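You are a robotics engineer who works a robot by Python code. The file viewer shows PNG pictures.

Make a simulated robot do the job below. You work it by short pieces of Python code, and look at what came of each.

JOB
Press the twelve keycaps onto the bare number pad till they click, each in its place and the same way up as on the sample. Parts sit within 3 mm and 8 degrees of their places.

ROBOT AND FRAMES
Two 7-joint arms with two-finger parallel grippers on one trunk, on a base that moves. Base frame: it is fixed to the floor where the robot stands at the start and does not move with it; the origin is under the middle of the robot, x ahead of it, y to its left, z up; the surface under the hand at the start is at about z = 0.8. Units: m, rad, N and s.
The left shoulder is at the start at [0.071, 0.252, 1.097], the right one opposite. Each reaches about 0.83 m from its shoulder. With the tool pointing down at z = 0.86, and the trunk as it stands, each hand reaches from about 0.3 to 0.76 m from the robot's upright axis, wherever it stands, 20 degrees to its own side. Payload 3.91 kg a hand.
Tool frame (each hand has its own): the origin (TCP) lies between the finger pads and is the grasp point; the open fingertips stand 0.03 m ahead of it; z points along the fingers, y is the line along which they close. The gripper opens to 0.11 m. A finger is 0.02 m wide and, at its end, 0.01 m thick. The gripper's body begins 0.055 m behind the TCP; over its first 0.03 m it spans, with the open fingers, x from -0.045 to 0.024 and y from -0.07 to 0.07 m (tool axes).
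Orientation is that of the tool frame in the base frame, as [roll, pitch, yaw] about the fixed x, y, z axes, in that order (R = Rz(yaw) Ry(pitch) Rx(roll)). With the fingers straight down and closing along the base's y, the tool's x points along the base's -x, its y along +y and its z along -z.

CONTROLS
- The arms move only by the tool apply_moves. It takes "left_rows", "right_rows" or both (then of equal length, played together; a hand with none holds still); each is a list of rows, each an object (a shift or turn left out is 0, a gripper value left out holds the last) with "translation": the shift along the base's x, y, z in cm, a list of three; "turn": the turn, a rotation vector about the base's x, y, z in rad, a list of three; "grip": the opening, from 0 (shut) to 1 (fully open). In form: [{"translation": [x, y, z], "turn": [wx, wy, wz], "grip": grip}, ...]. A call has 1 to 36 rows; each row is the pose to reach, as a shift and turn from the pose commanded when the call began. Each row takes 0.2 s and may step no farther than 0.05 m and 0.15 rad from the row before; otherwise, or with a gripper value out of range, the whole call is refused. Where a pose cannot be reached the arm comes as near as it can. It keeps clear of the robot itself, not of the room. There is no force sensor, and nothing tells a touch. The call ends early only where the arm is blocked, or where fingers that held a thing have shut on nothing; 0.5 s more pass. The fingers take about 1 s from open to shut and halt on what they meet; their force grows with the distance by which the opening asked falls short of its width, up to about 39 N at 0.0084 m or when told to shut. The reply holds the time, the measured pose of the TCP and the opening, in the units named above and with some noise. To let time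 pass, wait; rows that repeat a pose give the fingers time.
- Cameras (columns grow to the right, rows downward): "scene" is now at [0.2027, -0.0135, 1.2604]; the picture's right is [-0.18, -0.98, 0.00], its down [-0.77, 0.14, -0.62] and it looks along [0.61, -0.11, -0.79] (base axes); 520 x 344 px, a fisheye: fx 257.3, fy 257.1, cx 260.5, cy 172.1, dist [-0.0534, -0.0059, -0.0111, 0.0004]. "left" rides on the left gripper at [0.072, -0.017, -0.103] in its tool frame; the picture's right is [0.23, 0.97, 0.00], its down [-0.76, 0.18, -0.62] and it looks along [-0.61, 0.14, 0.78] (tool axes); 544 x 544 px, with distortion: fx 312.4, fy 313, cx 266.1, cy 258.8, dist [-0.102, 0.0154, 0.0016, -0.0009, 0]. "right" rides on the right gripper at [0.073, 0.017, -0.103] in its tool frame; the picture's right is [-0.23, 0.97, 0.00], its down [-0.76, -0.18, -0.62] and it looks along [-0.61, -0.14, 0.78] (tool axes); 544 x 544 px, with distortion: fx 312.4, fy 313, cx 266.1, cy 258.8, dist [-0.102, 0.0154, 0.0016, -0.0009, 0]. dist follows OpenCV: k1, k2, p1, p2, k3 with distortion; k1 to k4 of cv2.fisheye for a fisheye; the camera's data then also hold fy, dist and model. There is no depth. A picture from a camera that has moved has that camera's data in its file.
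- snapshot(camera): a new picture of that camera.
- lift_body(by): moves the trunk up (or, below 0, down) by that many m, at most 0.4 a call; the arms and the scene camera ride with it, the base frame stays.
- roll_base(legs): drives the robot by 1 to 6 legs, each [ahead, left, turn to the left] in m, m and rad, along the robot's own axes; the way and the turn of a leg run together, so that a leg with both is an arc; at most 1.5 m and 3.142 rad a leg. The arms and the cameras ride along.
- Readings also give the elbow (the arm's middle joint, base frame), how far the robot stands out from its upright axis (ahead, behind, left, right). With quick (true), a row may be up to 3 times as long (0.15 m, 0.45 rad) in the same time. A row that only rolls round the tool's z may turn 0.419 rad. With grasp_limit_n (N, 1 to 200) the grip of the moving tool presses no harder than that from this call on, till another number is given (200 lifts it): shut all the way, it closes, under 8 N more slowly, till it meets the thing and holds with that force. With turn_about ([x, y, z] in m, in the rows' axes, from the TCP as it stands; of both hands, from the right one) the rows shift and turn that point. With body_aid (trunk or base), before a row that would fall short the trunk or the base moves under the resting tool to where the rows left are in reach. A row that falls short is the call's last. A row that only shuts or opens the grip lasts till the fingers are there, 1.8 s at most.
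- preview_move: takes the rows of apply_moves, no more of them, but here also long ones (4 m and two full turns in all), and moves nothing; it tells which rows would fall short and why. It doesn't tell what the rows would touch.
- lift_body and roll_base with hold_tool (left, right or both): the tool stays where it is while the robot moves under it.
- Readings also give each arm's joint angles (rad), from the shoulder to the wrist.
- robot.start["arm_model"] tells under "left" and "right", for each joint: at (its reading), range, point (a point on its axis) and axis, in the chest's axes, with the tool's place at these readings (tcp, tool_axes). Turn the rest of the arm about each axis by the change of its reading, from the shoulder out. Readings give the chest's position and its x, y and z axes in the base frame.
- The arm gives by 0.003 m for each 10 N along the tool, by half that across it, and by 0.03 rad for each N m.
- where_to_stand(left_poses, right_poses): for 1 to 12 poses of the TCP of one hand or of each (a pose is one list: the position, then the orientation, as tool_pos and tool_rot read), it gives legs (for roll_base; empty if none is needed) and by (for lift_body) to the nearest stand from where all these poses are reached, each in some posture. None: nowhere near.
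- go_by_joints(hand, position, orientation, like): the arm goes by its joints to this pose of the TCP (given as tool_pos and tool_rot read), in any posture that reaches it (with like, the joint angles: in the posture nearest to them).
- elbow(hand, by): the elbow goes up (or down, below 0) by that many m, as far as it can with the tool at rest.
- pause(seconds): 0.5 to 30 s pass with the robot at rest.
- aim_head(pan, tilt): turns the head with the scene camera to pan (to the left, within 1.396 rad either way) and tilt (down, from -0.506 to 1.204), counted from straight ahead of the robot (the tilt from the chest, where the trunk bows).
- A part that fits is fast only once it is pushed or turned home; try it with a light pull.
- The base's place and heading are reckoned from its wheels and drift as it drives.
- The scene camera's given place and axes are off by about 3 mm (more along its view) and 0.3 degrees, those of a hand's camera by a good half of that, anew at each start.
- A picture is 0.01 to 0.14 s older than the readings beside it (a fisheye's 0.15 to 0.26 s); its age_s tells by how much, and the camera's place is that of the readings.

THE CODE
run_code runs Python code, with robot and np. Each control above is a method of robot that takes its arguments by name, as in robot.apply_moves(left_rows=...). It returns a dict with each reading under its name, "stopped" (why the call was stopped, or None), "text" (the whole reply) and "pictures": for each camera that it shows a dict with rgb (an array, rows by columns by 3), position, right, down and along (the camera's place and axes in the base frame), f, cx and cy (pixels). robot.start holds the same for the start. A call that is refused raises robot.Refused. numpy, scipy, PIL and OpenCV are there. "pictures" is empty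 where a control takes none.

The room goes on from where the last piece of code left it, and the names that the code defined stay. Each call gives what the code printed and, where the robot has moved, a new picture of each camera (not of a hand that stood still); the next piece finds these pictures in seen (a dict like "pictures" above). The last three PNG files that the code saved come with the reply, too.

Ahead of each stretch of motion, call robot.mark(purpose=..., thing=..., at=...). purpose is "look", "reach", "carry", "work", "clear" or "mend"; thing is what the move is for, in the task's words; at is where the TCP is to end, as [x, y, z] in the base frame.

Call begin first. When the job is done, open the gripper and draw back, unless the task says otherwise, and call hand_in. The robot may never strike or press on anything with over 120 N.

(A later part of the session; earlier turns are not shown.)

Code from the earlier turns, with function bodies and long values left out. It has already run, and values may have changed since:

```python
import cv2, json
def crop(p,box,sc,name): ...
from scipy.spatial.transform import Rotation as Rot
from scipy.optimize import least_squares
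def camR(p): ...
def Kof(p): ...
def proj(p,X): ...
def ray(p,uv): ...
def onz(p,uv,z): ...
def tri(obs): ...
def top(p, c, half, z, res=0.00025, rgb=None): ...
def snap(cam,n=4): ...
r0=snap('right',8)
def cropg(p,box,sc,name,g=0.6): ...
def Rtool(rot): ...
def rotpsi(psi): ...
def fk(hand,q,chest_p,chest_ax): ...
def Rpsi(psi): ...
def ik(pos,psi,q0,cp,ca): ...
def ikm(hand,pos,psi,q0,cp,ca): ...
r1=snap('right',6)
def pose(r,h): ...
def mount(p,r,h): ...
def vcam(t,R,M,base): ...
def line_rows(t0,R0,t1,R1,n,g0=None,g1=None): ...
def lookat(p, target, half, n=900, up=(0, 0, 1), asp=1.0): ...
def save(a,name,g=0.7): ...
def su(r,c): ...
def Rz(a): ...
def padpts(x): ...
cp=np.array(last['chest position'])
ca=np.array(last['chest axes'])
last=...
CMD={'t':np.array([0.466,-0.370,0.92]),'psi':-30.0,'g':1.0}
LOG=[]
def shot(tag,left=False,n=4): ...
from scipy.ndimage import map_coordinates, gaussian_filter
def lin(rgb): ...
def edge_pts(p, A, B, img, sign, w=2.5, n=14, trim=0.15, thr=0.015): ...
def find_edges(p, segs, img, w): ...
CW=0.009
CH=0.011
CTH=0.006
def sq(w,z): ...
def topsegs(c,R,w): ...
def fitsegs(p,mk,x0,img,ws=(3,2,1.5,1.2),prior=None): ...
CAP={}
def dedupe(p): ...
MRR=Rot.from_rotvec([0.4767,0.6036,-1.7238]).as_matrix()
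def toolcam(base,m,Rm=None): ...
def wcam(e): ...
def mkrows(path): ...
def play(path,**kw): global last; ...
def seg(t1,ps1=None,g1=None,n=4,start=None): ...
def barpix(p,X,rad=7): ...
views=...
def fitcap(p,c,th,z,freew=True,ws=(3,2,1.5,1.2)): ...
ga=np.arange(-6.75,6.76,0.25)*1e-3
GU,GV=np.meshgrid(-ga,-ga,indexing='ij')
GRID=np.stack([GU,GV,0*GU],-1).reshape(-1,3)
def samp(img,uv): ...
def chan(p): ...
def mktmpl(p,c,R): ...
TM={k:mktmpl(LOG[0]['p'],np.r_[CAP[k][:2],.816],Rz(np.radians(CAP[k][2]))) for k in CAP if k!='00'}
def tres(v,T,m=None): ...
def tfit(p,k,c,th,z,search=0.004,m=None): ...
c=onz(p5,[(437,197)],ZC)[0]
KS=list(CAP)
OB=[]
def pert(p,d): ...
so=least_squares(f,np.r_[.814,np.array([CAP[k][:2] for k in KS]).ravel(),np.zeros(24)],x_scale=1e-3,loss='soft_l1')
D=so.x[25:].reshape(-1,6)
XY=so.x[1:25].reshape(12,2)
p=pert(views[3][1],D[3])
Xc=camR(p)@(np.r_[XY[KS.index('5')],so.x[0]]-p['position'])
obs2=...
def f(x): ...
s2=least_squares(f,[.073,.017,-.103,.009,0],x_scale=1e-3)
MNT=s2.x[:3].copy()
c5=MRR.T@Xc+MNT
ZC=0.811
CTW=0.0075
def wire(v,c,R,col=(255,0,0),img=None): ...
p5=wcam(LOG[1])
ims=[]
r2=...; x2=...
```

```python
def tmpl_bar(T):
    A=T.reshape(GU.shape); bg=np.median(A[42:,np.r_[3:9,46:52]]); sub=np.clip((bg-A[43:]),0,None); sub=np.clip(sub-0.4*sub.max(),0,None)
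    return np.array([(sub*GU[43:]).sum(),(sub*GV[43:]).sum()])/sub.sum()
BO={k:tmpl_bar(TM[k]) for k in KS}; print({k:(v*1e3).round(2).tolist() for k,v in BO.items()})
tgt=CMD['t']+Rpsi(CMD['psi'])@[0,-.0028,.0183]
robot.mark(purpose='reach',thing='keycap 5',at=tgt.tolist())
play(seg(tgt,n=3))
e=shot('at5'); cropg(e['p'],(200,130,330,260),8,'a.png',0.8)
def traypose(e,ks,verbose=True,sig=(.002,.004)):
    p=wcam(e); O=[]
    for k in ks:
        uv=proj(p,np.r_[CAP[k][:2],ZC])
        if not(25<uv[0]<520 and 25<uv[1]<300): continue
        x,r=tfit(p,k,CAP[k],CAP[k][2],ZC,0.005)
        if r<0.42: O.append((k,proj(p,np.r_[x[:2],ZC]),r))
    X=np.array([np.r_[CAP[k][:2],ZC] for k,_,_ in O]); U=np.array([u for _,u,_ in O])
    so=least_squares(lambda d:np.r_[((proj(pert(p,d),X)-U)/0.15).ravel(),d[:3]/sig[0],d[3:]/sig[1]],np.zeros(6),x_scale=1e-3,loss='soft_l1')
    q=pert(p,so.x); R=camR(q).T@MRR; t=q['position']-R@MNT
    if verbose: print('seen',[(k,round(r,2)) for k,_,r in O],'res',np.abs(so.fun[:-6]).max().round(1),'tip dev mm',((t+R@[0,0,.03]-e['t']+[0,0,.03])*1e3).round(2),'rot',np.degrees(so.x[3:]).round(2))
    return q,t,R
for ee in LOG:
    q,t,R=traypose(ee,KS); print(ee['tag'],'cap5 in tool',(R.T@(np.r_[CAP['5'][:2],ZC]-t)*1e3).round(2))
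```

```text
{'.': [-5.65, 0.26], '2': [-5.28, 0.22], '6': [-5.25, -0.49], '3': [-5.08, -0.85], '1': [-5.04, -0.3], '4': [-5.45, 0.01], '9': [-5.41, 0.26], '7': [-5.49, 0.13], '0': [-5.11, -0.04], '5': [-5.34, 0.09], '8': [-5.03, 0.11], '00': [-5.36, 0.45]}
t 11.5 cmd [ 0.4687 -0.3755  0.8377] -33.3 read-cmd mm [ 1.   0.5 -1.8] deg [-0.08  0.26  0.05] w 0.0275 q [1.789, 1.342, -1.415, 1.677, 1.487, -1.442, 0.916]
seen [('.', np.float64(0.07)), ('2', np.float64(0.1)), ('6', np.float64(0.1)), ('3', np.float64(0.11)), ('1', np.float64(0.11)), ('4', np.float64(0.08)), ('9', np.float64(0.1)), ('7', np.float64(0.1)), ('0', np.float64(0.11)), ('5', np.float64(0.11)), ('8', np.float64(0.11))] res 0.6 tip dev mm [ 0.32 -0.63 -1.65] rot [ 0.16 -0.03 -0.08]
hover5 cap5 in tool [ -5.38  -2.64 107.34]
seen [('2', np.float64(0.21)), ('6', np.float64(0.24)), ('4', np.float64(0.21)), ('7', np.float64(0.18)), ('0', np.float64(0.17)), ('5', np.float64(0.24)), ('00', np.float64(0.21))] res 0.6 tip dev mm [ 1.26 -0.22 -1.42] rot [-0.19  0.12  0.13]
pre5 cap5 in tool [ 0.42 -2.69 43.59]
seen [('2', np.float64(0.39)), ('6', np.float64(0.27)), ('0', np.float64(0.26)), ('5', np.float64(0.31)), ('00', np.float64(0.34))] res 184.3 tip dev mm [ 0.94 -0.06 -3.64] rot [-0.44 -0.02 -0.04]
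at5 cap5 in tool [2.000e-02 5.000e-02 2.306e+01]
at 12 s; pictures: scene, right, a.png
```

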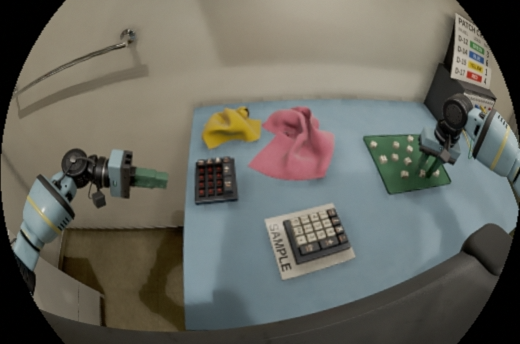

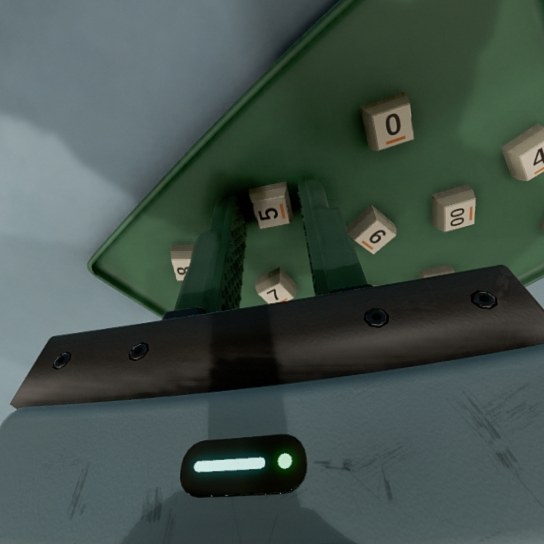

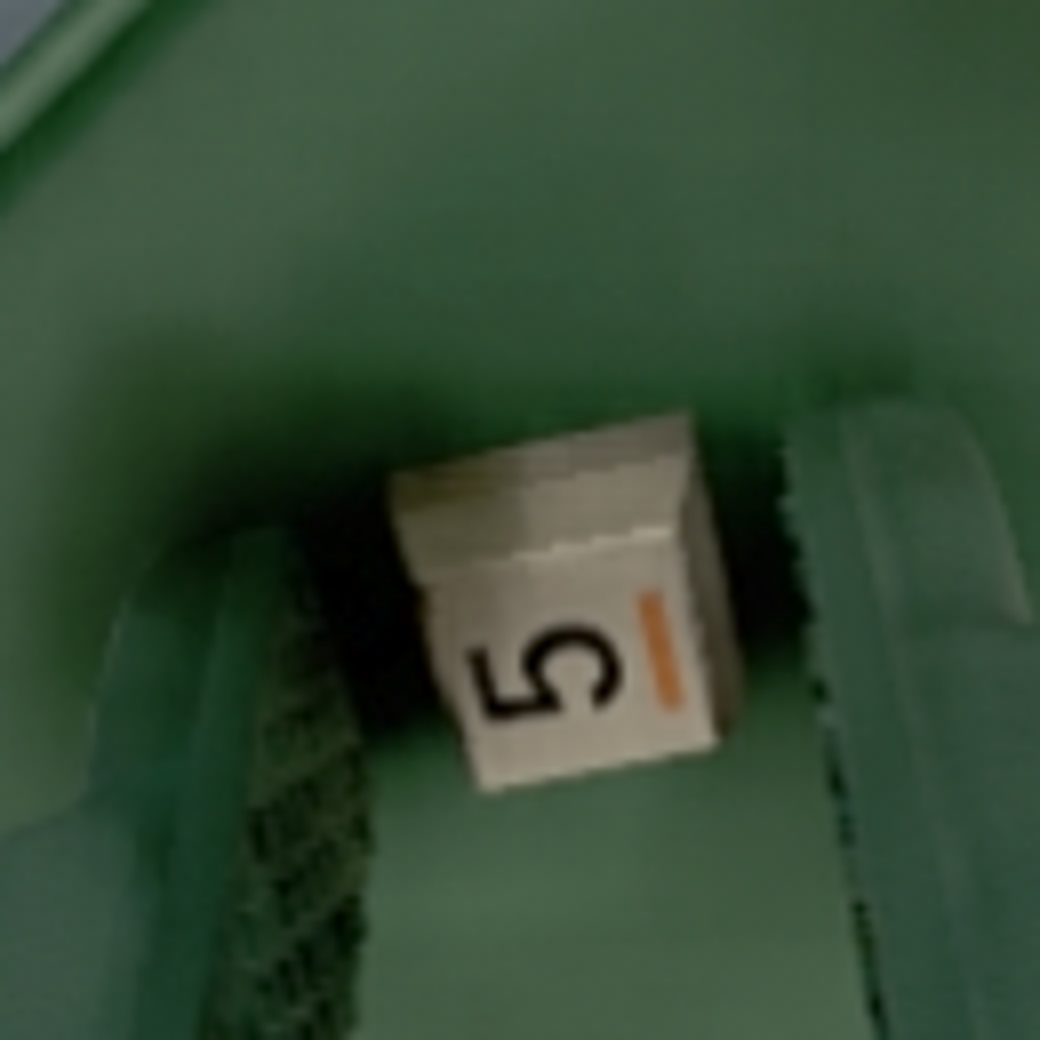

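```python
BAR=0.00535
def recentre(p,k,z):
    x,r=tfit(p,k,CAP[k],CAP[k][2],z,0.005); c=np.r_[x[:2],z]; th=x[2]
    a=p['rgb'].astype(float); o=(a[...,0]-a[...,2])/(a[...,0]+a[...,2]+10)
    for it in range(4):
        R=Rz(np.radians(th)); U,V=np.meshgrid(np.arange(-1.6,1.61,.1)*1e-3,np.arange(-6,6.01,.1)*1e-3,indexing='ij')
        w=samp(o,proj(p,c+np.stack([U-BAR,V,0*U],-1).reshape(-1,3)@R.T)).reshape(U.shape)
        bg=np.median(w[:,np.r_[0:8,-8:0]]); w=np.clip((w-bg)/(np.percentile(w,95)-bg)-.3,0,.5)
        c=c+R@[(w*U).sum()/w.sum(),(w*V).sum()/w.sum(),0]
        x2,r2,_=fitcap(p,c,th,z,ws=(.8,.8)); th=np.degrees(x2[2])
    return c,th,(Rz(x2[2]).T@np.r_[x2[:2]-c[:2],0])[:2]*1e3,x2[3]*1e3
TM2={}
for k in KS:
    p=wcam(LOG[1] if k in('5','0','00','4','7') else LOG[0]); c,th,d,w=recentre(p,k,ZC+.0015); print(k,round(th,1),round(th-CAP[k][2],1),d.round(2),round(w,2))
    TM2[k]=mktmpl(p,c,Rz(np.radians(th))); CAP[k][2]=th
TM=TM2
def bundle(views):
    OB=[]
    for vi,(p,ks) in enumerate(views):
        for k in ks:
            x,r=tfit(p,k,CAP[k],CAP[k][2],ZC,0.005); OB.append((vi,k,proj(p,np.r_[x[:2],ZC])))
    def f(x):
        z=x[0]; XY=x[1:25].reshape(12,2); D=x[25:].reshape(-1,6); ps=[pert(v[0],d) for v,d in zip(views,D)]
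        return np.concatenate([(proj(ps[vi],np.r_[XY[KS.index(k)],z])-uv)/0.12 for vi,k,uv in OB]+[(D/[.0015,.0015,.0015,.004,.004,.004]).ravel()])
    so=least_squares(f,np.r_[ZC,np.array([CAP[k][:2] for k in KS]).ravel(),np.zeros(6*len(views))],x_scale=1e-3,loss='soft_l1')
    print('z',so.x[0],'rms',np.sqrt((so.fun**2).mean()),np.abs(so.fun).max()); print((so.x[25:].reshape(-1,6)*1e3).round(1)); return so.x
x=bundle([(r0,KS),(r1,['.','2','4','6','0','5','8','00']),(wcam(LOG[0]),[k for k in KS if k!='00']),(wcam(LOG[1]),['5','0','4','00','7','6']),(wcam(LOG[2]),['5','0','00','6'])])
ZC=x[0]
for i,k in enumerate(KS): CAP[k][:2]=x[1+2*i:3+2*i]
for ee,ks in zip(LOG,[KS[:-1],['5','0','4','00','7','6'],['5','0','00','6']]):
    q,t,R=traypose(ee,ks); print(ee['tag'],'cap5 in tool',(R.T@(np.r_[CAP['5'][:2],ZC]-t)*1e3).round(2),'reported cam - cmd cam',((ee['p']['position']-wcam(ee)['position'])*1e3).round(1),'fk-cmd',((fk('right',ee['read']['right_joint angles'],cp,ca)[0]-ee['t'])*1e3).round(1))
```

```text
. -135.7 0.2 [ 0.07 -0.2 ] 7.45
2 -122.3 -0.0 [-0.05 -0.27] 7.48
6 96.2 0.2 [-0.06  0.37] 7.5
3 45.1 0.3 [-0.21  0.53] 7.57
1 19.2 0.0 [-0.33  0.3 ] 7.51
4 174.7 -0.8 [0.31 0.1 ] 7.43
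9 -142.1 0.1 [-0.06 -0.25] 7.52
7 169.6 -0.6 [ 0.09 -0.1 ] 7.42
0 153.9 -0.6 [-0.08 -0.09] 7.34
5 -123.8 -0.2 [ 0.05 -0.38] 7.64
8 -135.4 0.1 [-0.25 -0.23] 7.57
00 -116.5 -1.1 [ 0.14 -0.47] 7.46
z 0.8149623815558009 rms 0.3968995303994565 1.1657967164504026
[[-0.6  0.4  0.3  1.1 -3.8  0.1]
 [ 0.3 -1.7  0.1 -1.1  0.9 -2.2]
 [-0.6 -0.5 -0.1  3.1 -1.6 -1.9]
 [ 0.5  0.6  0.7 -3.3  1.1  1.8]
 [ 0.4  0.7 -1.3 -2.6  1.9  1.6]]
seen [('.', np.float64(0.04)), ('2', np.float64(0.05)), ('6', np.float64(0.06)), ('3', np.float64(0.06)), ('1', np.float64(0.05)), ('4', np.float64(0.2)), ('9', np.float64(0.05)), ('7', np.float64(0.16)), ('0', np.float64(0.14)), ('5', np.float64(0.29)), ('8', np.float64(0.06))] res 0.4 tip dev mm [-0.53 -0.15 -0.13] rot [ 0.17 -0.11 -0.11]
hover5 cap5 in tool [ -4.6   -2.35 104.9 ] reported cam - cmd cam [1.6 0.3 0.5] fk-cmd [ 0.3  1.1 -0.3]
seen [('5', np.float64(0.07)), ('0', np.float64(0.1)), ('4', np.float64(0.07)), ('00', np.float64(0.11)), ('7', np.float64(0.08)), ('6', np.float64(0.25))] res 0.6 tip dev mm [0.45 0.25 0.79] rot [-0.16  0.06  0.1 ]
pre5 cap5 in tool [ 1.17 -2.41 41.83] reported cam - cmd cam [3.  1.8 0.2] fk-cmd [1.  2.2 0.5]
seen [('5', np.float64(0.26)), ('0', np.float64(0.07)), ('00', np.float64(0.12)), ('6', np.float64(0.19))] res 0.3 tip dev mm [ 0.27  0.41 -1.32] rot [-0.11  0.1   0.11]
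at5 cap5 in tool [ 0.93  0.3  21.42] reported cam - cmd cam [ 1.4  1.9 -1.7] fk-cmd [ 0.8  2.2 -1.5]
at 12 s; pictures: none, as the robot has not moved
```

```python
def fkdev(r=None):
    r=last if r is None else r
    p,R,_=fk('right',r['right_joint angles'],cp,ca); return ((p+R@[0,0,.03]-CMD['t']+[0,0,.03])*1e3).round(1)
tgt=CMD['t']+[0,0,.0033]
robot.mark(purpose='reach',thing='keycap 5',at=tgt.tolist())
play([(tgt,CMD['psi'],CMD['g'])])
print(fkdev())
e=shot('at5b'); q,t,R=traypose(e,['5','0','00','6']); print('cap5 in tool',(R.T@(np.r_[CAP['5'][:2],ZC]-t)*1e3).round(2))
```

```text
t 12.0 cmd [ 0.4687 -0.3755  0.841 ] -33.3 read-cmd mm [1.2 2.3 0.6] deg [-0.08  0.26  0.05] w 0.0275 q [1.794, 1.344, -1.41, 1.681, 1.489, -1.452, 0.916]
[ 0.5  2.4 -0.9]
seen [('5', np.float64(0.25)), ('0', np.float64(0.08)), ('00', np.float64(0.14)), ('6', np.float64(0.19))] res 0.3 tip dev mm [ 0.04  0.7  -0.37] rot [-0.09  0.08  0.13]
cap5 in tool [ 0.57  0.19 25.67]
at 12 s; pictures: scene, right
```

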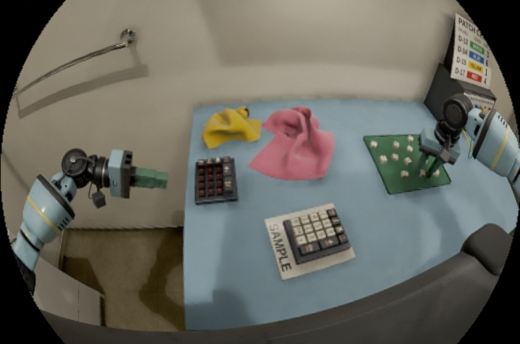

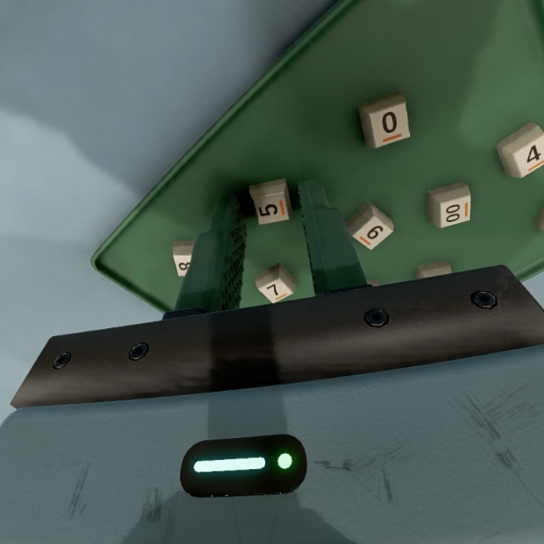

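```python
play([(CMD['t'],CMD['psi'],0.0)],grasp_limit_n=10)
print(fkdev())
e=shot('grip5'); cropg(e['p'],(220,150,320,250),10,'a.png',0.7)
q,t,R=traypose(e,['0','00','6']); x,r=tfit(q,'5',CAP['5'],CAP['5'][2],ZC); print(x-CAP['5'],r,'cap5 in tool',(R.T@(np.r_[x[:2],ZC]-t)*1e3).round(2))
```

```text
t 13.4 cmd [ 0.4687 -0.3755  0.841 ] -33.3 read-cmd mm [0.9 0.4 1.1] deg [-0.14  0.16  0.05] w 0.0149 q [1.796, 1.346, -1.407, 1.682, 1.491, -1.456, 0.915]
[0.3 2.  1. ]
seen [('0', np.float64(0.14)), ('00', np.float64(0.21)), ('6', np.float64(0.23))] res 0.3 tip dev mm [-0.    0.12  1.37] rot [-0.1  -0.02  0.14]
[-1.34077131e-04 -8.79973500e-04 -2.82422687e+00] 0.5024798811948467 cap5 in tool [ 0.48 -0.1  27.41]
at 13 s; pictures: scene, right, a.png
```

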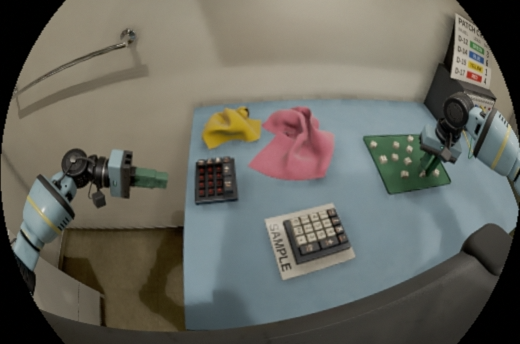

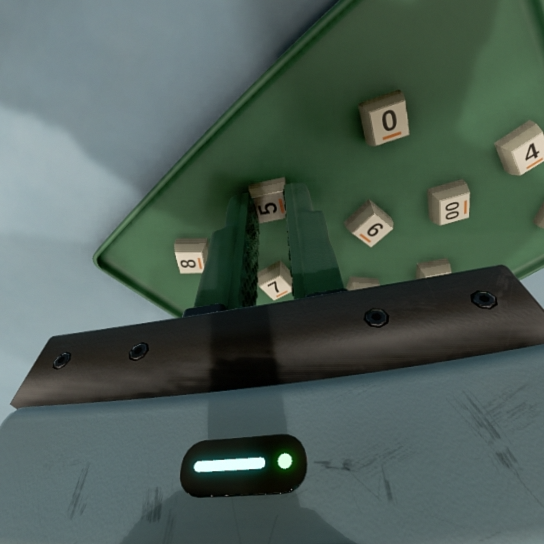

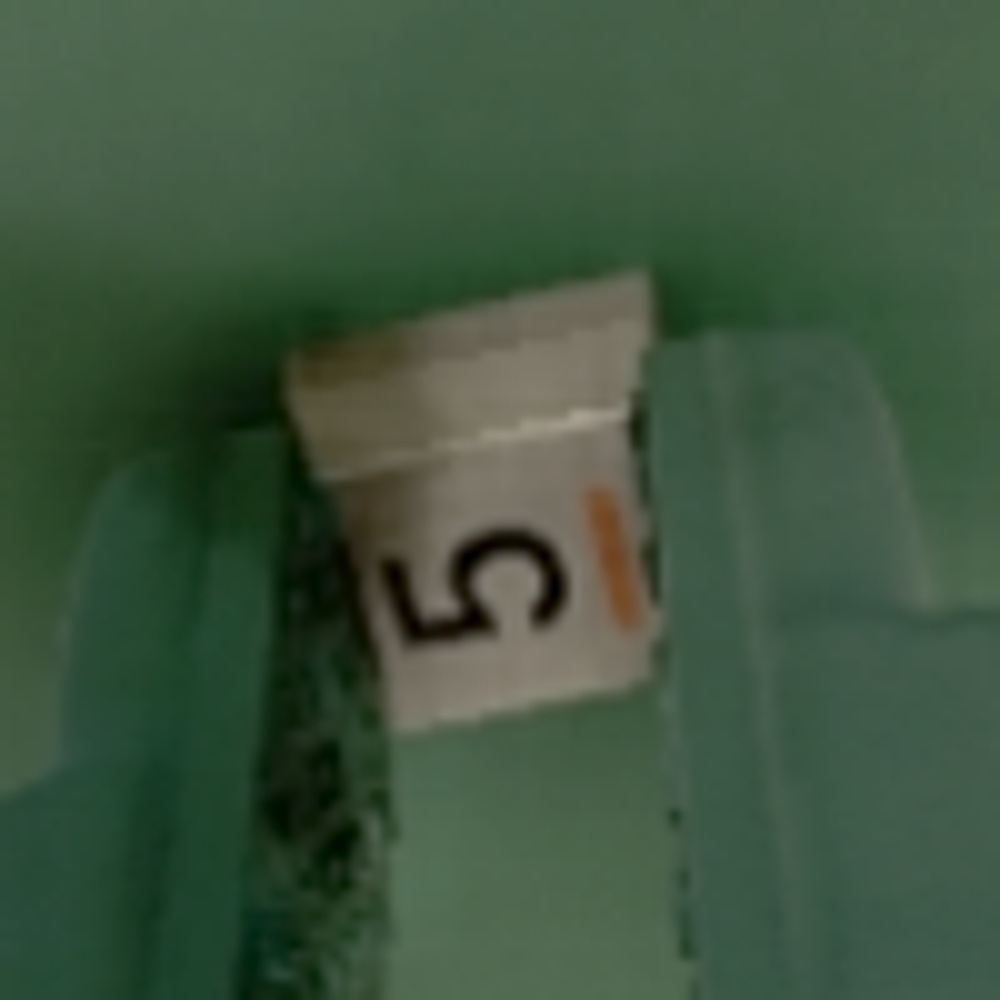

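```python
tgt=CMD['t']+[0.002,0.012,.035]
robot.mark(purpose='carry',thing='keycap 5',at=[0.547,0.153,0.885])
pth=[(CMD['t']+[0,0,.006],CMD['psi'],0),(CMD['t']+[0,0.002,.02],CMD['psi']+2,0),(tgt,CMD['psi']+7,0)]
play(pth); print(fkdev())
e=shot('lift5'); cropg(e['p'],(220,150,320,250),10,'a.png',0.7)
```

```text
STOPPED time_s: 14.6
left_tool_pos: [0.5475, 0.2794, 0.8383]
left_tool_rot: [-1.991, -0.003, -3.138]
left_gripper_width: 0.0137
left_joint angles: [1.377, 0.784, -1.011, 1.473, -0.949, 1.049, -2.927]
left_elbow: [0.2744, 0.5908, 0.9432]
right_tool_pos: [0.4701, -0.363, 0.8759]
right_tool_rot: [-3.139, 0.001, 2.682]
right_gripper_width: 0.0
right_joint angles: [1.894, 1.347, -1.428, 1.723, 1.517, -1.527, 0.833]
right_elbow: [0.1723, -0.4471, 1.0773]
right joints allow a turn about the tool's z of: [2.094, -3.84]
trunk travel left (down, up): [-0.362, 0.153]
robot x, y, heading: [0.0019, 0.1214, -0.002]
stands out: [0.594, 0.303, 0.548, 0.634]
chest position: [0.0534, 0.1229, 1.1075]
chest axes: [[0.8665, 0.0008, -0.4992], [-0.0009, 1.0, 0.0001], [0.4992, 0.0004, 0.8665]]
head pan, tilt: [-0.18, 0.904]
stopped in row 3 (right hand): the held thing left the tool; the commanded pose is now the measured one
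Traceback (most recent call last):
  File "code27", line 4, in <module>
    play(pth); print(fkdev())
    ~~~~^^^^^
  File "code17", line 10, in play
    if last['stopped']: print('STOPPED',last['text']); raise RuntimeError('stopped')
                                                       ^^^^^^^^^^^^^^^^^^^^^^^^^^^^^
RuntimeError: stopped
at 15 s; pictures: scene, right
```

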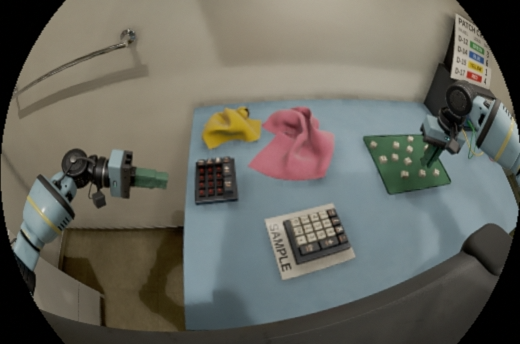

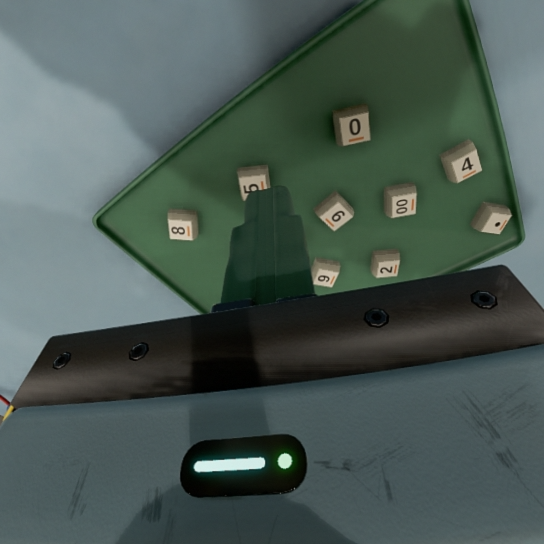

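```python
CMD.update(t=np.array(last['right_tool_pos']),psi=float(np.degrees(last['right_tool_rot'][2]-np.pi)),g=0.0); CMD['R']=Rtool(last['right_tool_rot'])
print(CMD, fkdev())
e=shot('slip5'); cropg(e['p'],(220,150,320,250),10,'a.png',0.6)
q,t,R=traypose(e,['0','00','6','8','4','.','2','9'])
v=lookat(q,np.r_[CAP['5'][:2],ZC-.004],.018,600,up=Rz(np.radians(CAP['5'][2]))[:,0]); wire(v,np.r_[CAP['5'][:2],ZC],Rz(np.radians(CAP['5'][2]))); save(v,'b.png')
```

```text
{'t': array([ 0.4701, -0.363 ,  0.8759]), 'psi': -26.332719345913212, 'g': 0.0, 'R': array([[-8.96232816e-01,  4.43583899e-01, -2.53825839e-04],
       [ 4.43582845e-01,  8.96229102e-01, -2.76720129e-03],
       [-9.99999833e-04, -2.59264939e-03, -9.99996139e-01]])} [ 0.4  1.4 -1.1]
seen [('0', np.float64(0.11)), ('00', np.float64(0.17)), ('6', np.float64(0.16)), ('8', np.float64(0.16)), ('4', np.float64(0.15)), ('.', np.float64(0.1)), ('2', np.float64(0.16)), ('9', np.float64(0.18))] res 0.5 tip dev mm [-0.14 -1.25  0.09] rot [-0.27 -0.12 -0.02]
at 15 s; pictures: a.png, b.png
```

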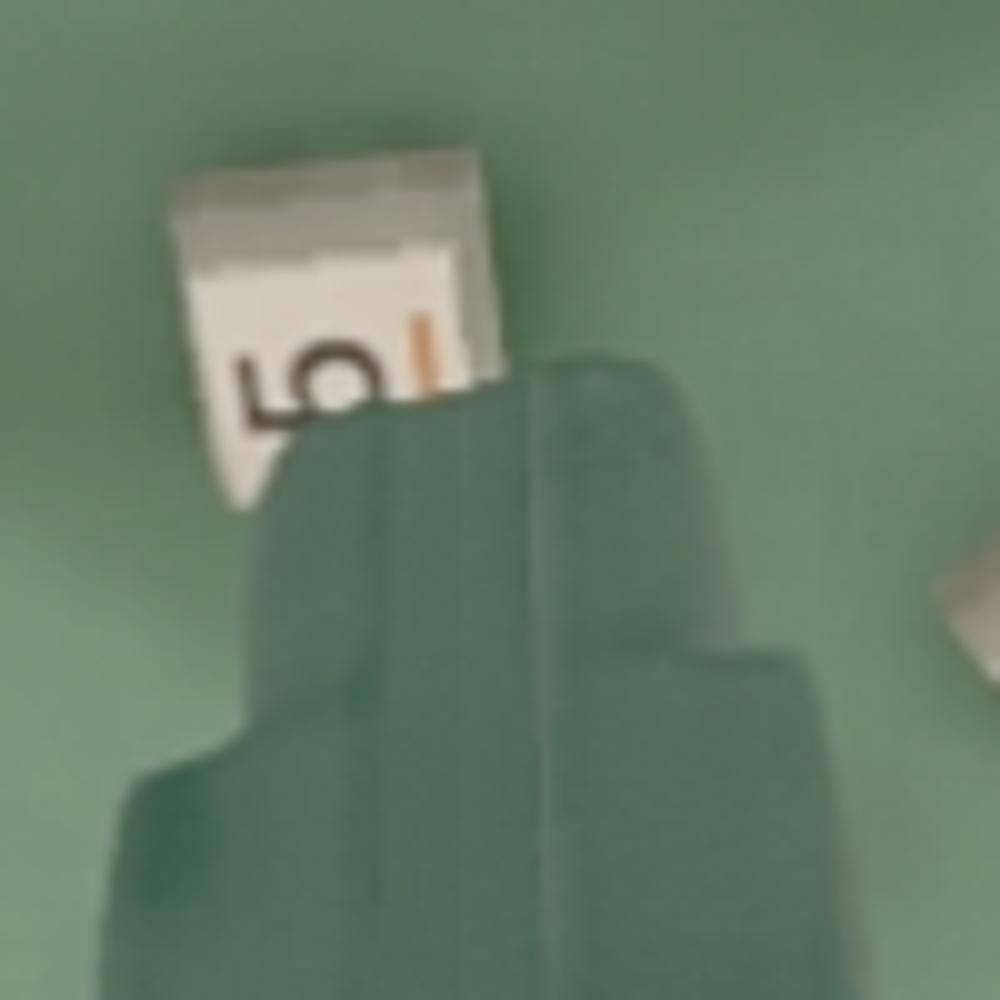

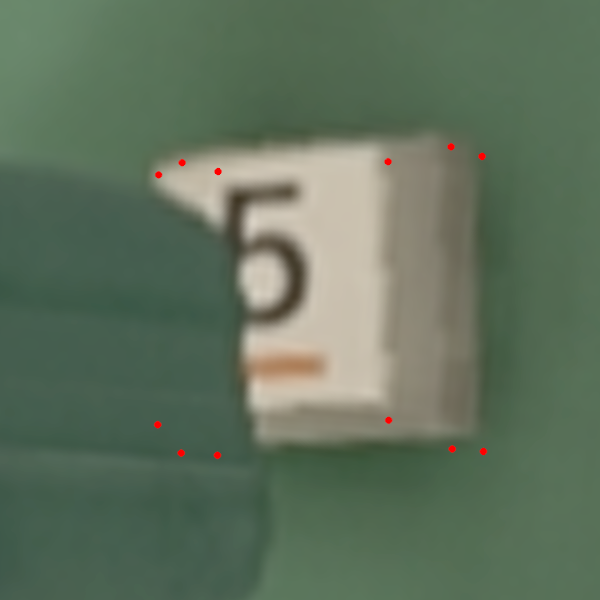

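```python
def mkrows(path):
    out=[]; R0=CMD.get('R')
    for t,ps,g in path:
        w=np.array([0,0,np.radians(ps-CMD['psi'])])
        if R0 is not None: w=Rot.from_matrix(Rpsi(ps)@R0.T).as_rotvec()
        out.append({'translation':((np.array(t)-CMD['t'])*100).tolist(),'turn':w.tolist(),'grip':float(g)})
    return out
def play(path,**kw):
    global last
    last=robot.apply_moves(right_rows=mkrows(path),**kw)
    t,ps,g=path[-1]; CMD.update(t=np.array(t,float),psi=float(ps),g=float(g),R=None)
    if last['stopped']: print('STOPPED',last['text']); raise RuntimeError('stopped')
    d=(np.array(last['right_tool_pos'])-CMD['t'])*1e3; w=np.degrees(Rot.from_matrix(Rtool(last['right_tool_rot'])@Rpsi(ps).T).as_rotvec())
    print('t',last['time_s'],'cmd',CMD['t'].round(4),round(ps,1),'read',d.round(1),'fk',fkdev(),'deg',w.round(2),'w',last['right_gripper_width'],'q',last['right_joint angles'])
    return last
CAP['5'][:2]+=(Rz(np.radians(CAP['5'][2]))@[.0009,.0003,0])[:2]
tgt=np.r_[CAP['5'][:2]+[0,.001],ZC+.03+.008]
robot.mark(purpose='mend',thing='keycap 5 (grip anew, deeper)',at=(tgt-[0,0,.0135]).tolist())
play(seg(tgt,CAP['5'][2]+90,0.028/.11,3))
def intool(e,k,ks):
    q,t,R=traypose(e,ks); x,r=tfit(q,k,CAP[k],CAP[k][2],ZC); c=R.T@(np.r_[x[:2],ZC]-t)
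    print('cap',k,'in tool',(c*1e3).round(2),'moved',((x-CAP[k])*[1e3,1e3,1]).round(2),'r',round(r,2)); return c,x
e=shot('pre5b'); c,x=intool(e,'5',['0','00','6','4','7']); CAP['5']=x
```

```text
t 15.6 cmd [ 0.4682 -0.3742  0.853 ] -33.8 read [-1.5 -0.8  0.3] fk [-0.3  0.7 -1.5] deg [-0.2  -0.14 -0.1 ] w 0.0278 q [1.847, 1.356, -1.442, 1.696, 1.501, -1.468, 0.932]
seen [('0', np.float64(0.06)), ('00', np.float64(0.12)), ('6', np.float64(0.18)), ('4', np.float64(0.08)), ('7', np.float64(0.09))] res 0.3 tip dev mm [-0.94 -1.14 -0.56] rot [-0.24  0.05 -0.04]
cap 5 in tool [-0.79  0.6  37.44] moved [ 0.04 -0.11 -0.75] r 0.32
at 16 s; pictures: scene, right
```

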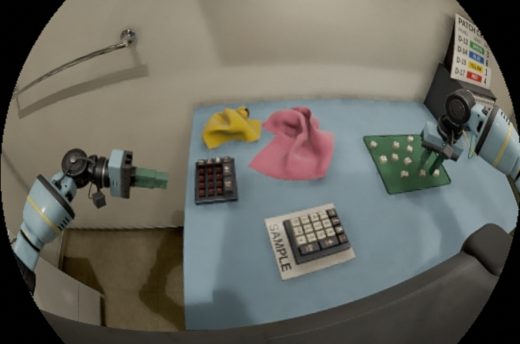

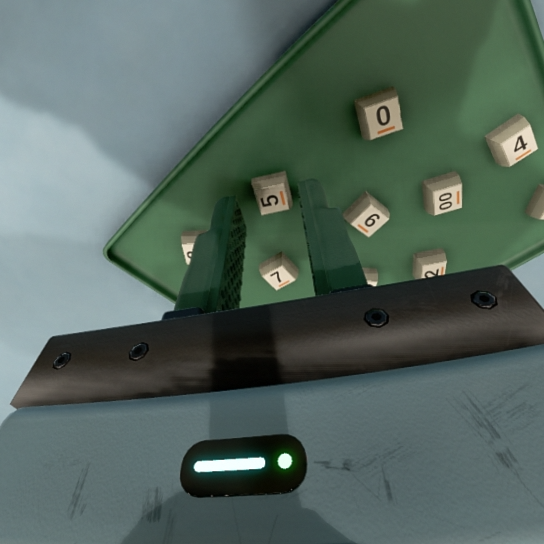

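```python
tgt=CMD['t']+Rpsi(CMD['psi'])@(c-[0,0,.0247])
play(seg(tgt,x[2]+90,n=3))
e=shot('at5c'); c,x=intool(e,'5',['0','00','6'])
```

```text
t 16.5 cmd [ 0.4692 -0.3741  0.8402] -34.6 read [ 0.6 -1.  -0.2] fk [ 0.2  0.2 -1.1] deg [-0.17  0.12  0.2 ] w 0.0278 q [1.824, 1.346, -1.449, 1.681, 1.492, -1.44, 0.939]
seen [('0', np.float64(0.08)), ('00', np.float64(0.14)), ('6', np.float64(0.21))] res 0.3 tip dev mm [-0.   -1.08 -0.09] rot [-0.13  0.    0.16]
cap 5 in tool [ 0.8  -0.6  25.17] moved [-0.05  0.06  0.07] r 0.21
at 17 s; pictures: scene, right
```

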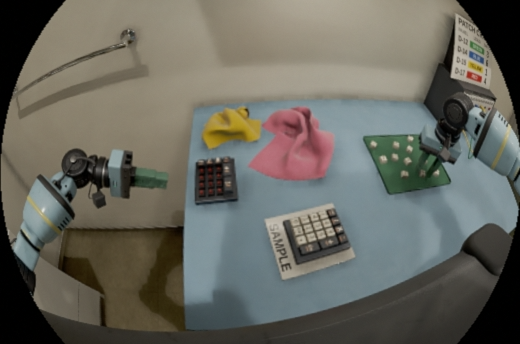

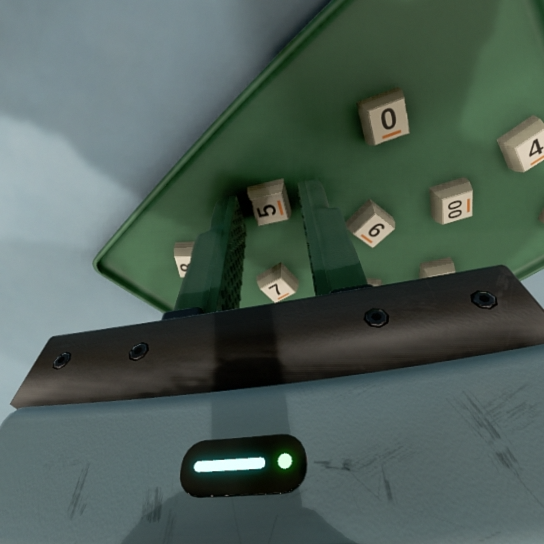

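```python
tgt=CMD['t']+Rpsi(CMD['psi'])@[.0003,-.0003,.0007]
play([(tgt,CMD['psi'],CMD['g']),(tgt,CMD['psi'],0.0)],grasp_limit_n=5)
e=shot('grip5b'); cropg(e['p'],(220,150,320,250),10,'a.png',0.7); c,x=intool(e,'5',['0','00','6','8'])
```

```text
t 17.8 cmd [ 0.4687 -0.3742  0.8395] -34.6 read [2.1 0.1 1.7] fk [0.5 1.  0.2] deg [-0.2   0.07  0.2 ] w 0.0159 q [1.824, 1.346, -1.447, 1.682, 1.494, -1.442, 0.939]
seen [('0', np.float64(0.15)), ('00', np.float64(0.22)), ('6', np.float64(0.24))] res 0.3 tip dev mm [ 0.47 -0.62  1.49] rot [-0.11 -0.05  0.18]
cap 5 in tool [ 0.47 -0.12 26.06] moved [ 0.54  0.65 -2.83] r 0.42
at 18 s; pictures: scene, right, a.png
```

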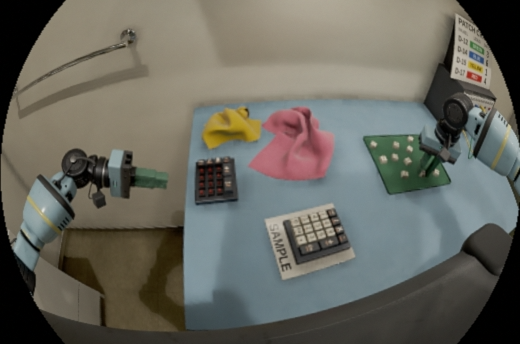

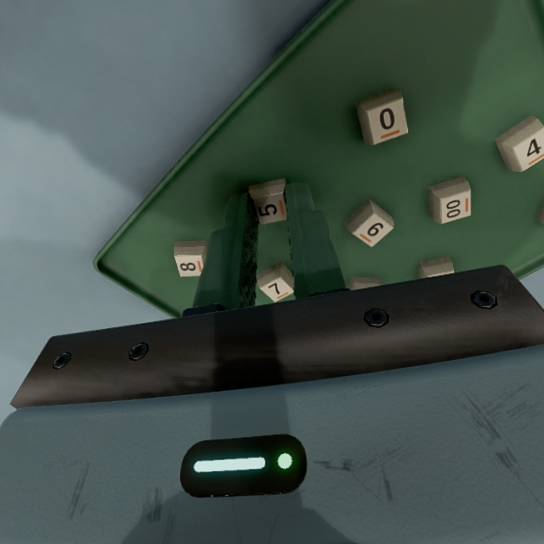

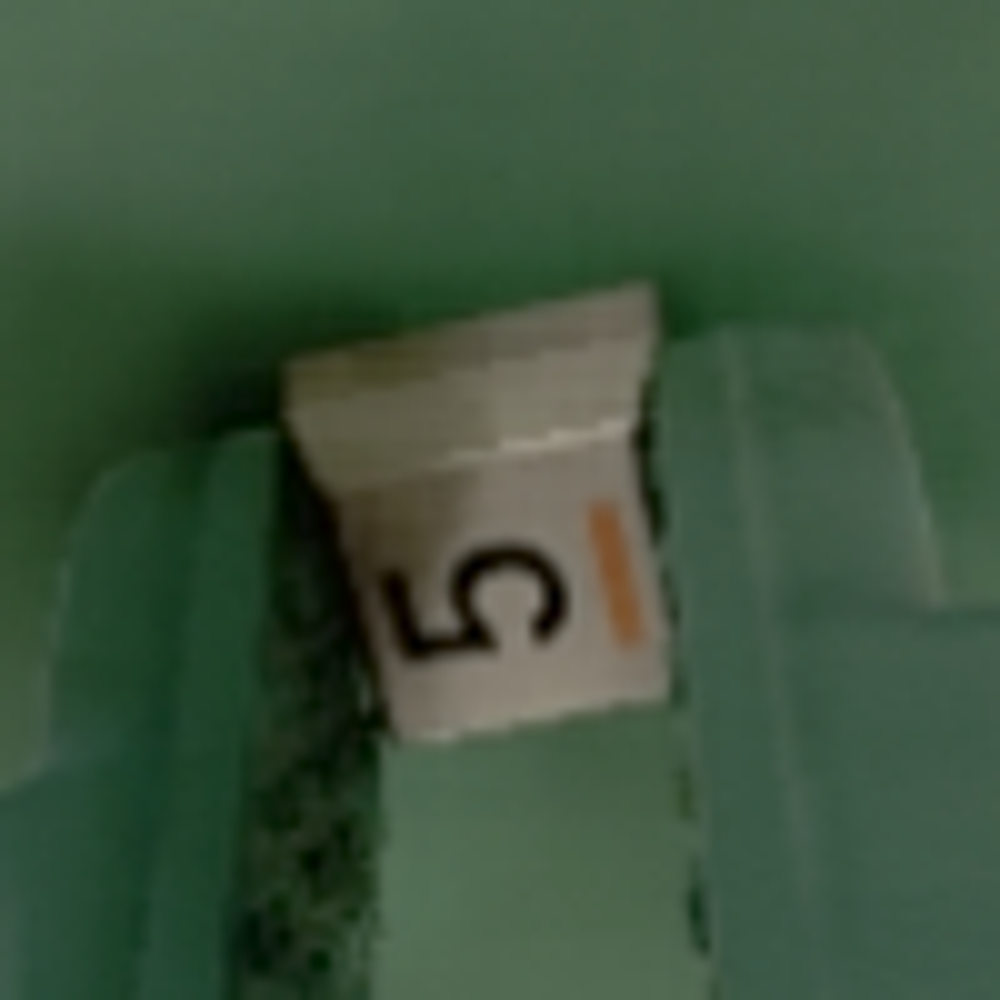

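```python
robot.mark(purpose='carry',thing='keycap 5',at=[0.547,0.153,0.885])
try:
    play(seg(CMD['t']+[0,0,.005],n=2))
finally:
    e=shot('lift5b'); cropg(e['p'],(220,150,320,250),10,'a.png',0.7); c,x=intool(e,'5',['0','00','6','8'])
```

```text
STOPPED time_s: 19.3
left_tool_pos: [0.5476, 0.2795, 0.8384]
left_tool_rot: [-1.991, -0.003, -3.138]
left_gripper_width: 0.0137
left_joint angles: [1.377, 0.784, -1.011, 1.473, -0.949, 1.049, -2.927]
left_elbow: [0.2744, 0.5908, 0.9432]
right_tool_pos: [0.4688, -0.3753, 0.8456]
right_tool_rot: [-3.138, 0.0, 2.542]
right_gripper_width: 0.0
right_joint angles: [1.829, 1.349, -1.442, 1.688, 1.494, -1.452, 0.941]
right_elbow: [0.1714, -0.4446, 1.0736]
right joints allow a turn about the tool's z of: [1.92, -3.84]
trunk travel left (down, up): [-0.362, 0.153]
robot x, y, heading: [0.0019, 0.1215, -0.002]
stands out: [0.594, 0.303, 0.548, 0.633]
chest position: [0.0534, 0.123, 1.1075]
chest axes: [[0.8665, 0.0008, -0.4992], [-0.0009, 1.0, 0.0], [0.4992, 0.0005, 0.8665]]
head pan, tilt: [-0.18, 0.904]
stopped in row 2 (right hand): the held thing left the tool; the commanded pose is now the measured one
seen [('0', np.float64(0.08)), ('00', np.float64(0.12)), ('6', np.float64(0.21)), ('8', np.float64(0.19))] res 0.5 tip dev mm [-0.61 -0.72  0.4 ] rot [-0.23  0.11  0.15]
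cap 5 in tool [-5.17 -2.77 29.98] moved [  2.62  -4.84 -11.66] r 0.35
Traceback (most recent call last):
  File "code32", line 3, in <module>
    play(seg(CMD['t']+[0,0,.005],n=2))
    ~~~~^^^^^^^^^^^^^^^^^^^^^^^^^^^^^^
  File "code29", line 12, in play
    if last['stopped']: print('STOPPED',last['text']); raise RuntimeError('stopped')
                                                       ^^^^^^^^^^^^^^^^^^^^^^^^^^^^^
RuntimeError: stopped
at 19 s; pictures: scene, right, a.png
```

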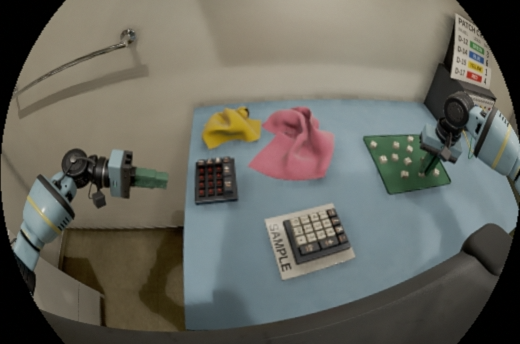

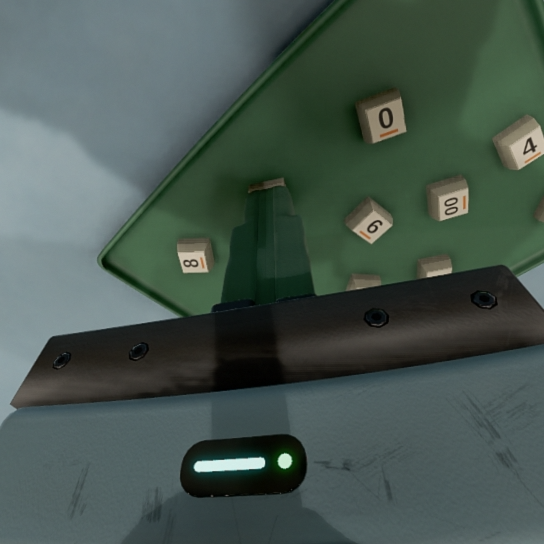

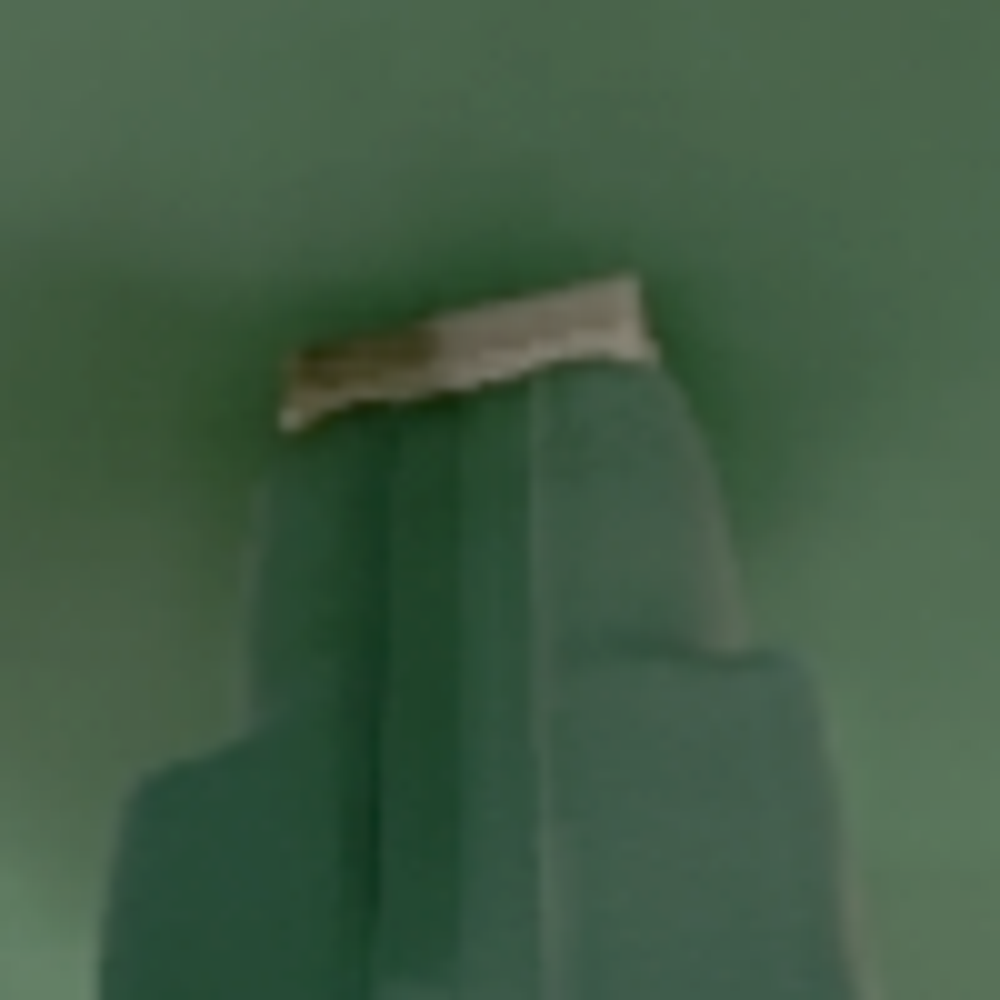

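```python
print('cmd shift',(np.array(last['right_tool_pos'])-CMD['t'])*1e3, fkdev())
CMD.update(t=np.array(last['right_tool_pos']),psi=float(np.degrees(last['right_tool_rot'][2]-np.pi)),g=0.0); CMD['R']=Rtool(last['right_tool_rot'])
CAP['5'][:2]+=[.0005,.0005]
tgt=CMD['t']+[0,0.0005,-.009]
robot.mark(purpose='mend',thing='keycap 5 (grip its straight skirt)',at=tgt.tolist())
play([(CMD['t'],CMD['psi'],.028/.11)]+seg(tgt,-34.6,.028/.11,n=3))
e=shot('at5d'); c,x=intool(e,'5',['0','00','6'])
```

```text
cmd shift [ 0.06308216 -1.10036725  1.07272248] [ 0.1  1.  -0.8]
t 20.4 cmd [ 0.4688 -0.3748  0.8366] -34.6 read [0.5 0.8 0.4] fk [-0.4  1.4 -1.6] deg [-0.17  0.12  0.25] w 0.0279 q [1.812, 1.346, -1.447, 1.682, 1.489, -1.431, 0.941]
seen [('0', np.float64(0.07)), ('00', np.float64(0.14)), ('6', np.float64(0.2))] res 0.4 tip dev mm [-0.57 -0.08 -0.71] rot [-0.16  0.04  0.19]
cap 5 in tool [-0.54 -0.93 20.93] moved [-0.55 -1.13 -2.1 ] r 0.27
at 20 s; pictures: scene, right
```

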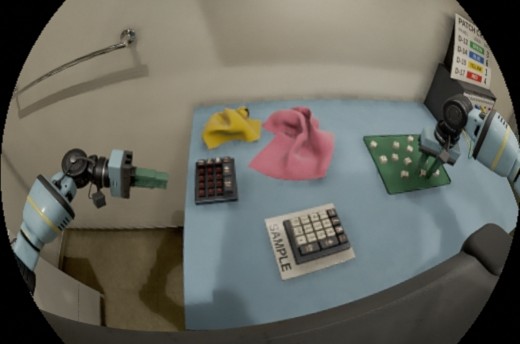

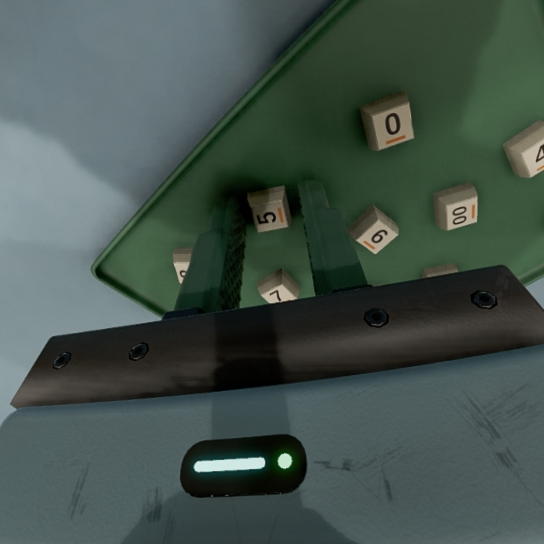

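```python
CAP['5']=x
play([(CMD['t'],CMD['psi'],0.0)],grasp_limit_n=8)
e=shot('grip5c'); cropg(e['p'],(220,150,320,250),10,'a.png',0.7); c,x=intool(e,'5',['0','00','6','8'])
```

```text
t 21.3 cmd [ 0.4688 -0.3748  0.8366] -34.6 read [-0.5  0.5  0.9] fk [-0.3  1.3 -0.9] deg [-0.2   0.07 -0.04] w 0.0175 q [1.812, 1.346, -1.445, 1.682, 1.489, -1.433, 0.946]
seen [('0', np.float64(0.09)), ('00', np.float64(0.16)), ('6', np.float64(0.2))] res 0.5 tip dev mm [-0.47  0.02 -0.12] rot [-0.13  0.04 -0.13]
cap 5 in tool [-0.5  -0.17 21.52] moved [ 0.49  0.74 -0.78] r 0.4
at 21 s; pictures: scene, right, a.png
```

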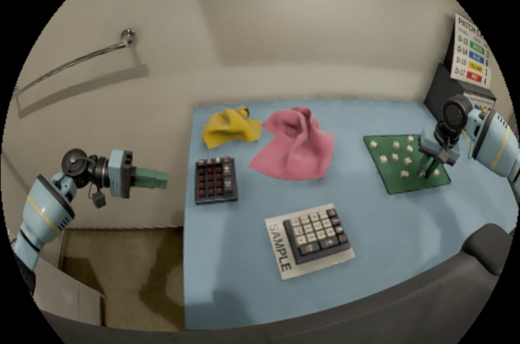

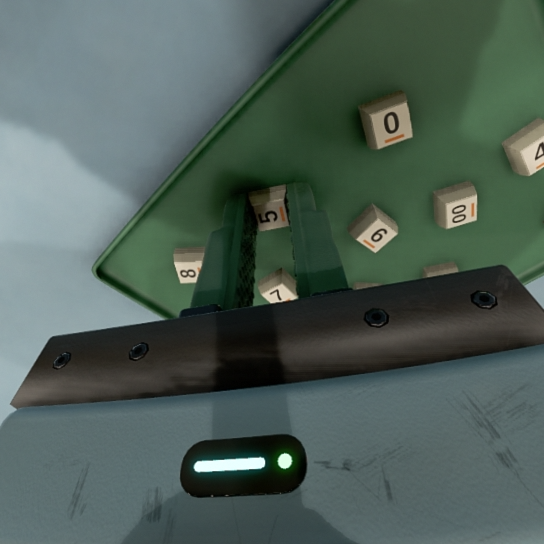

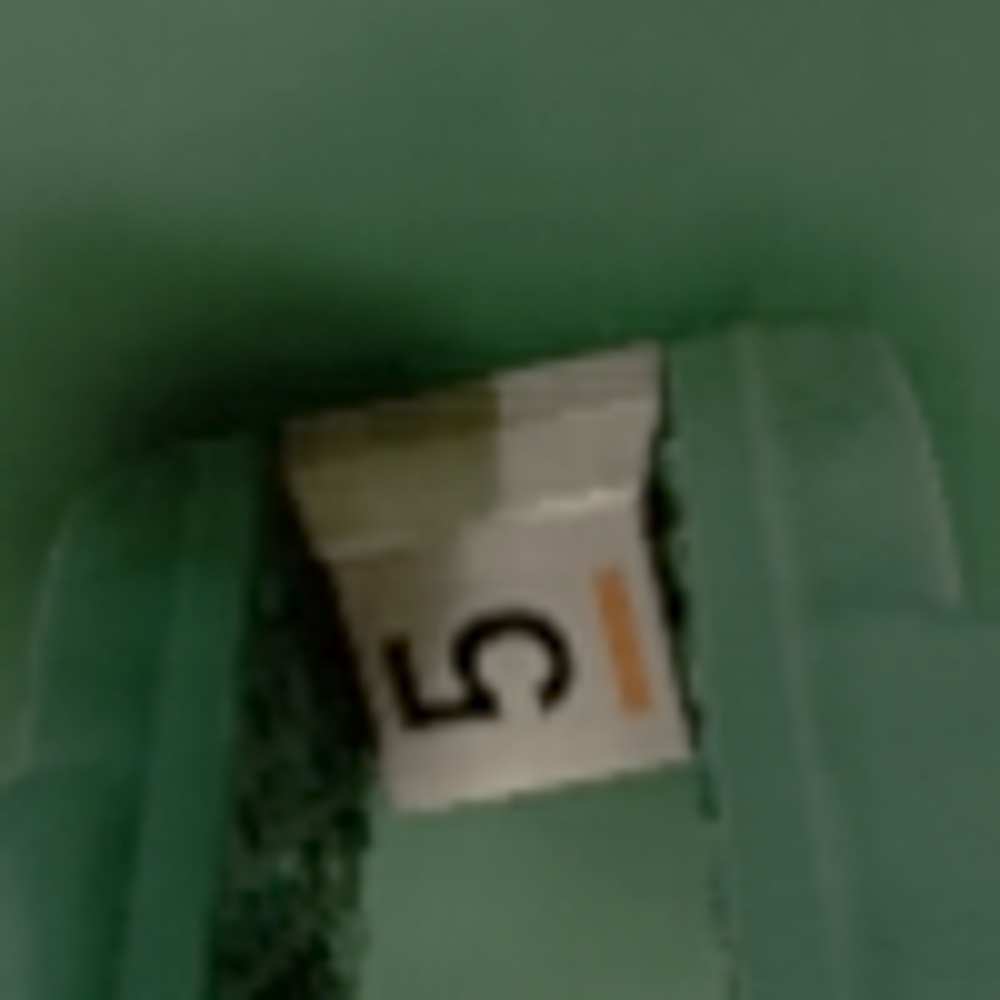

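```python
robot.mark(purpose='carry',thing='keycap 5',at=[0.547,0.153,0.885])
try:
    play([(CMD['t']+[0,0,.005],CMD['psi'],0),(CMD['t']+[0,0.001,.015],CMD['psi']+1,0),(CMD['t']+[0.001,0.005,.028],CMD['psi']+4,0)])
finally:
    e=shot('lift5c'); cropg(e['p'],(220,150,320,250),10,'a.png',0.7)
HM=(np.abs(GRID[:,0])<.0064)&(np.abs(GRID[:,1])<.0058)
def held(e,k,zt,th=-90):
    # held cap in a level frame on the tool (psi=0): returns tool x,y and turn
    p=vcam(np.zeros(3),Rpsi(0),(MNT,MRR),e['p']); x,r=tfit(p,k,np.zeros(2),th,-zt,0.003,m=HM)
    return np.array([-x[0]*1e3,x[1]*1e3,x[2]-th]).round(2),round(r,2)
print(held(LOG[-2],'5',.0215),held(LOG[-1],'5',.0215))
```

```text
t 22.4 cmd [ 0.4698 -0.3698  0.8646] -30.6 read [ 0.6  0.5 -1.9] fk [ 0.7  2.2 -1.7] deg [-0.22 -0.07 -0.2 ] w 0.0174 q [1.848, 1.347, -1.408, 1.705, 1.503, -1.504, 0.894]
(array([-0.54, -0.18, -3.68]), np.float64(0.33)) (array([-0.52, -0.13, -0.83]), np.float64(0.17))
at 22 s; pictures: scene, right, a.png
```

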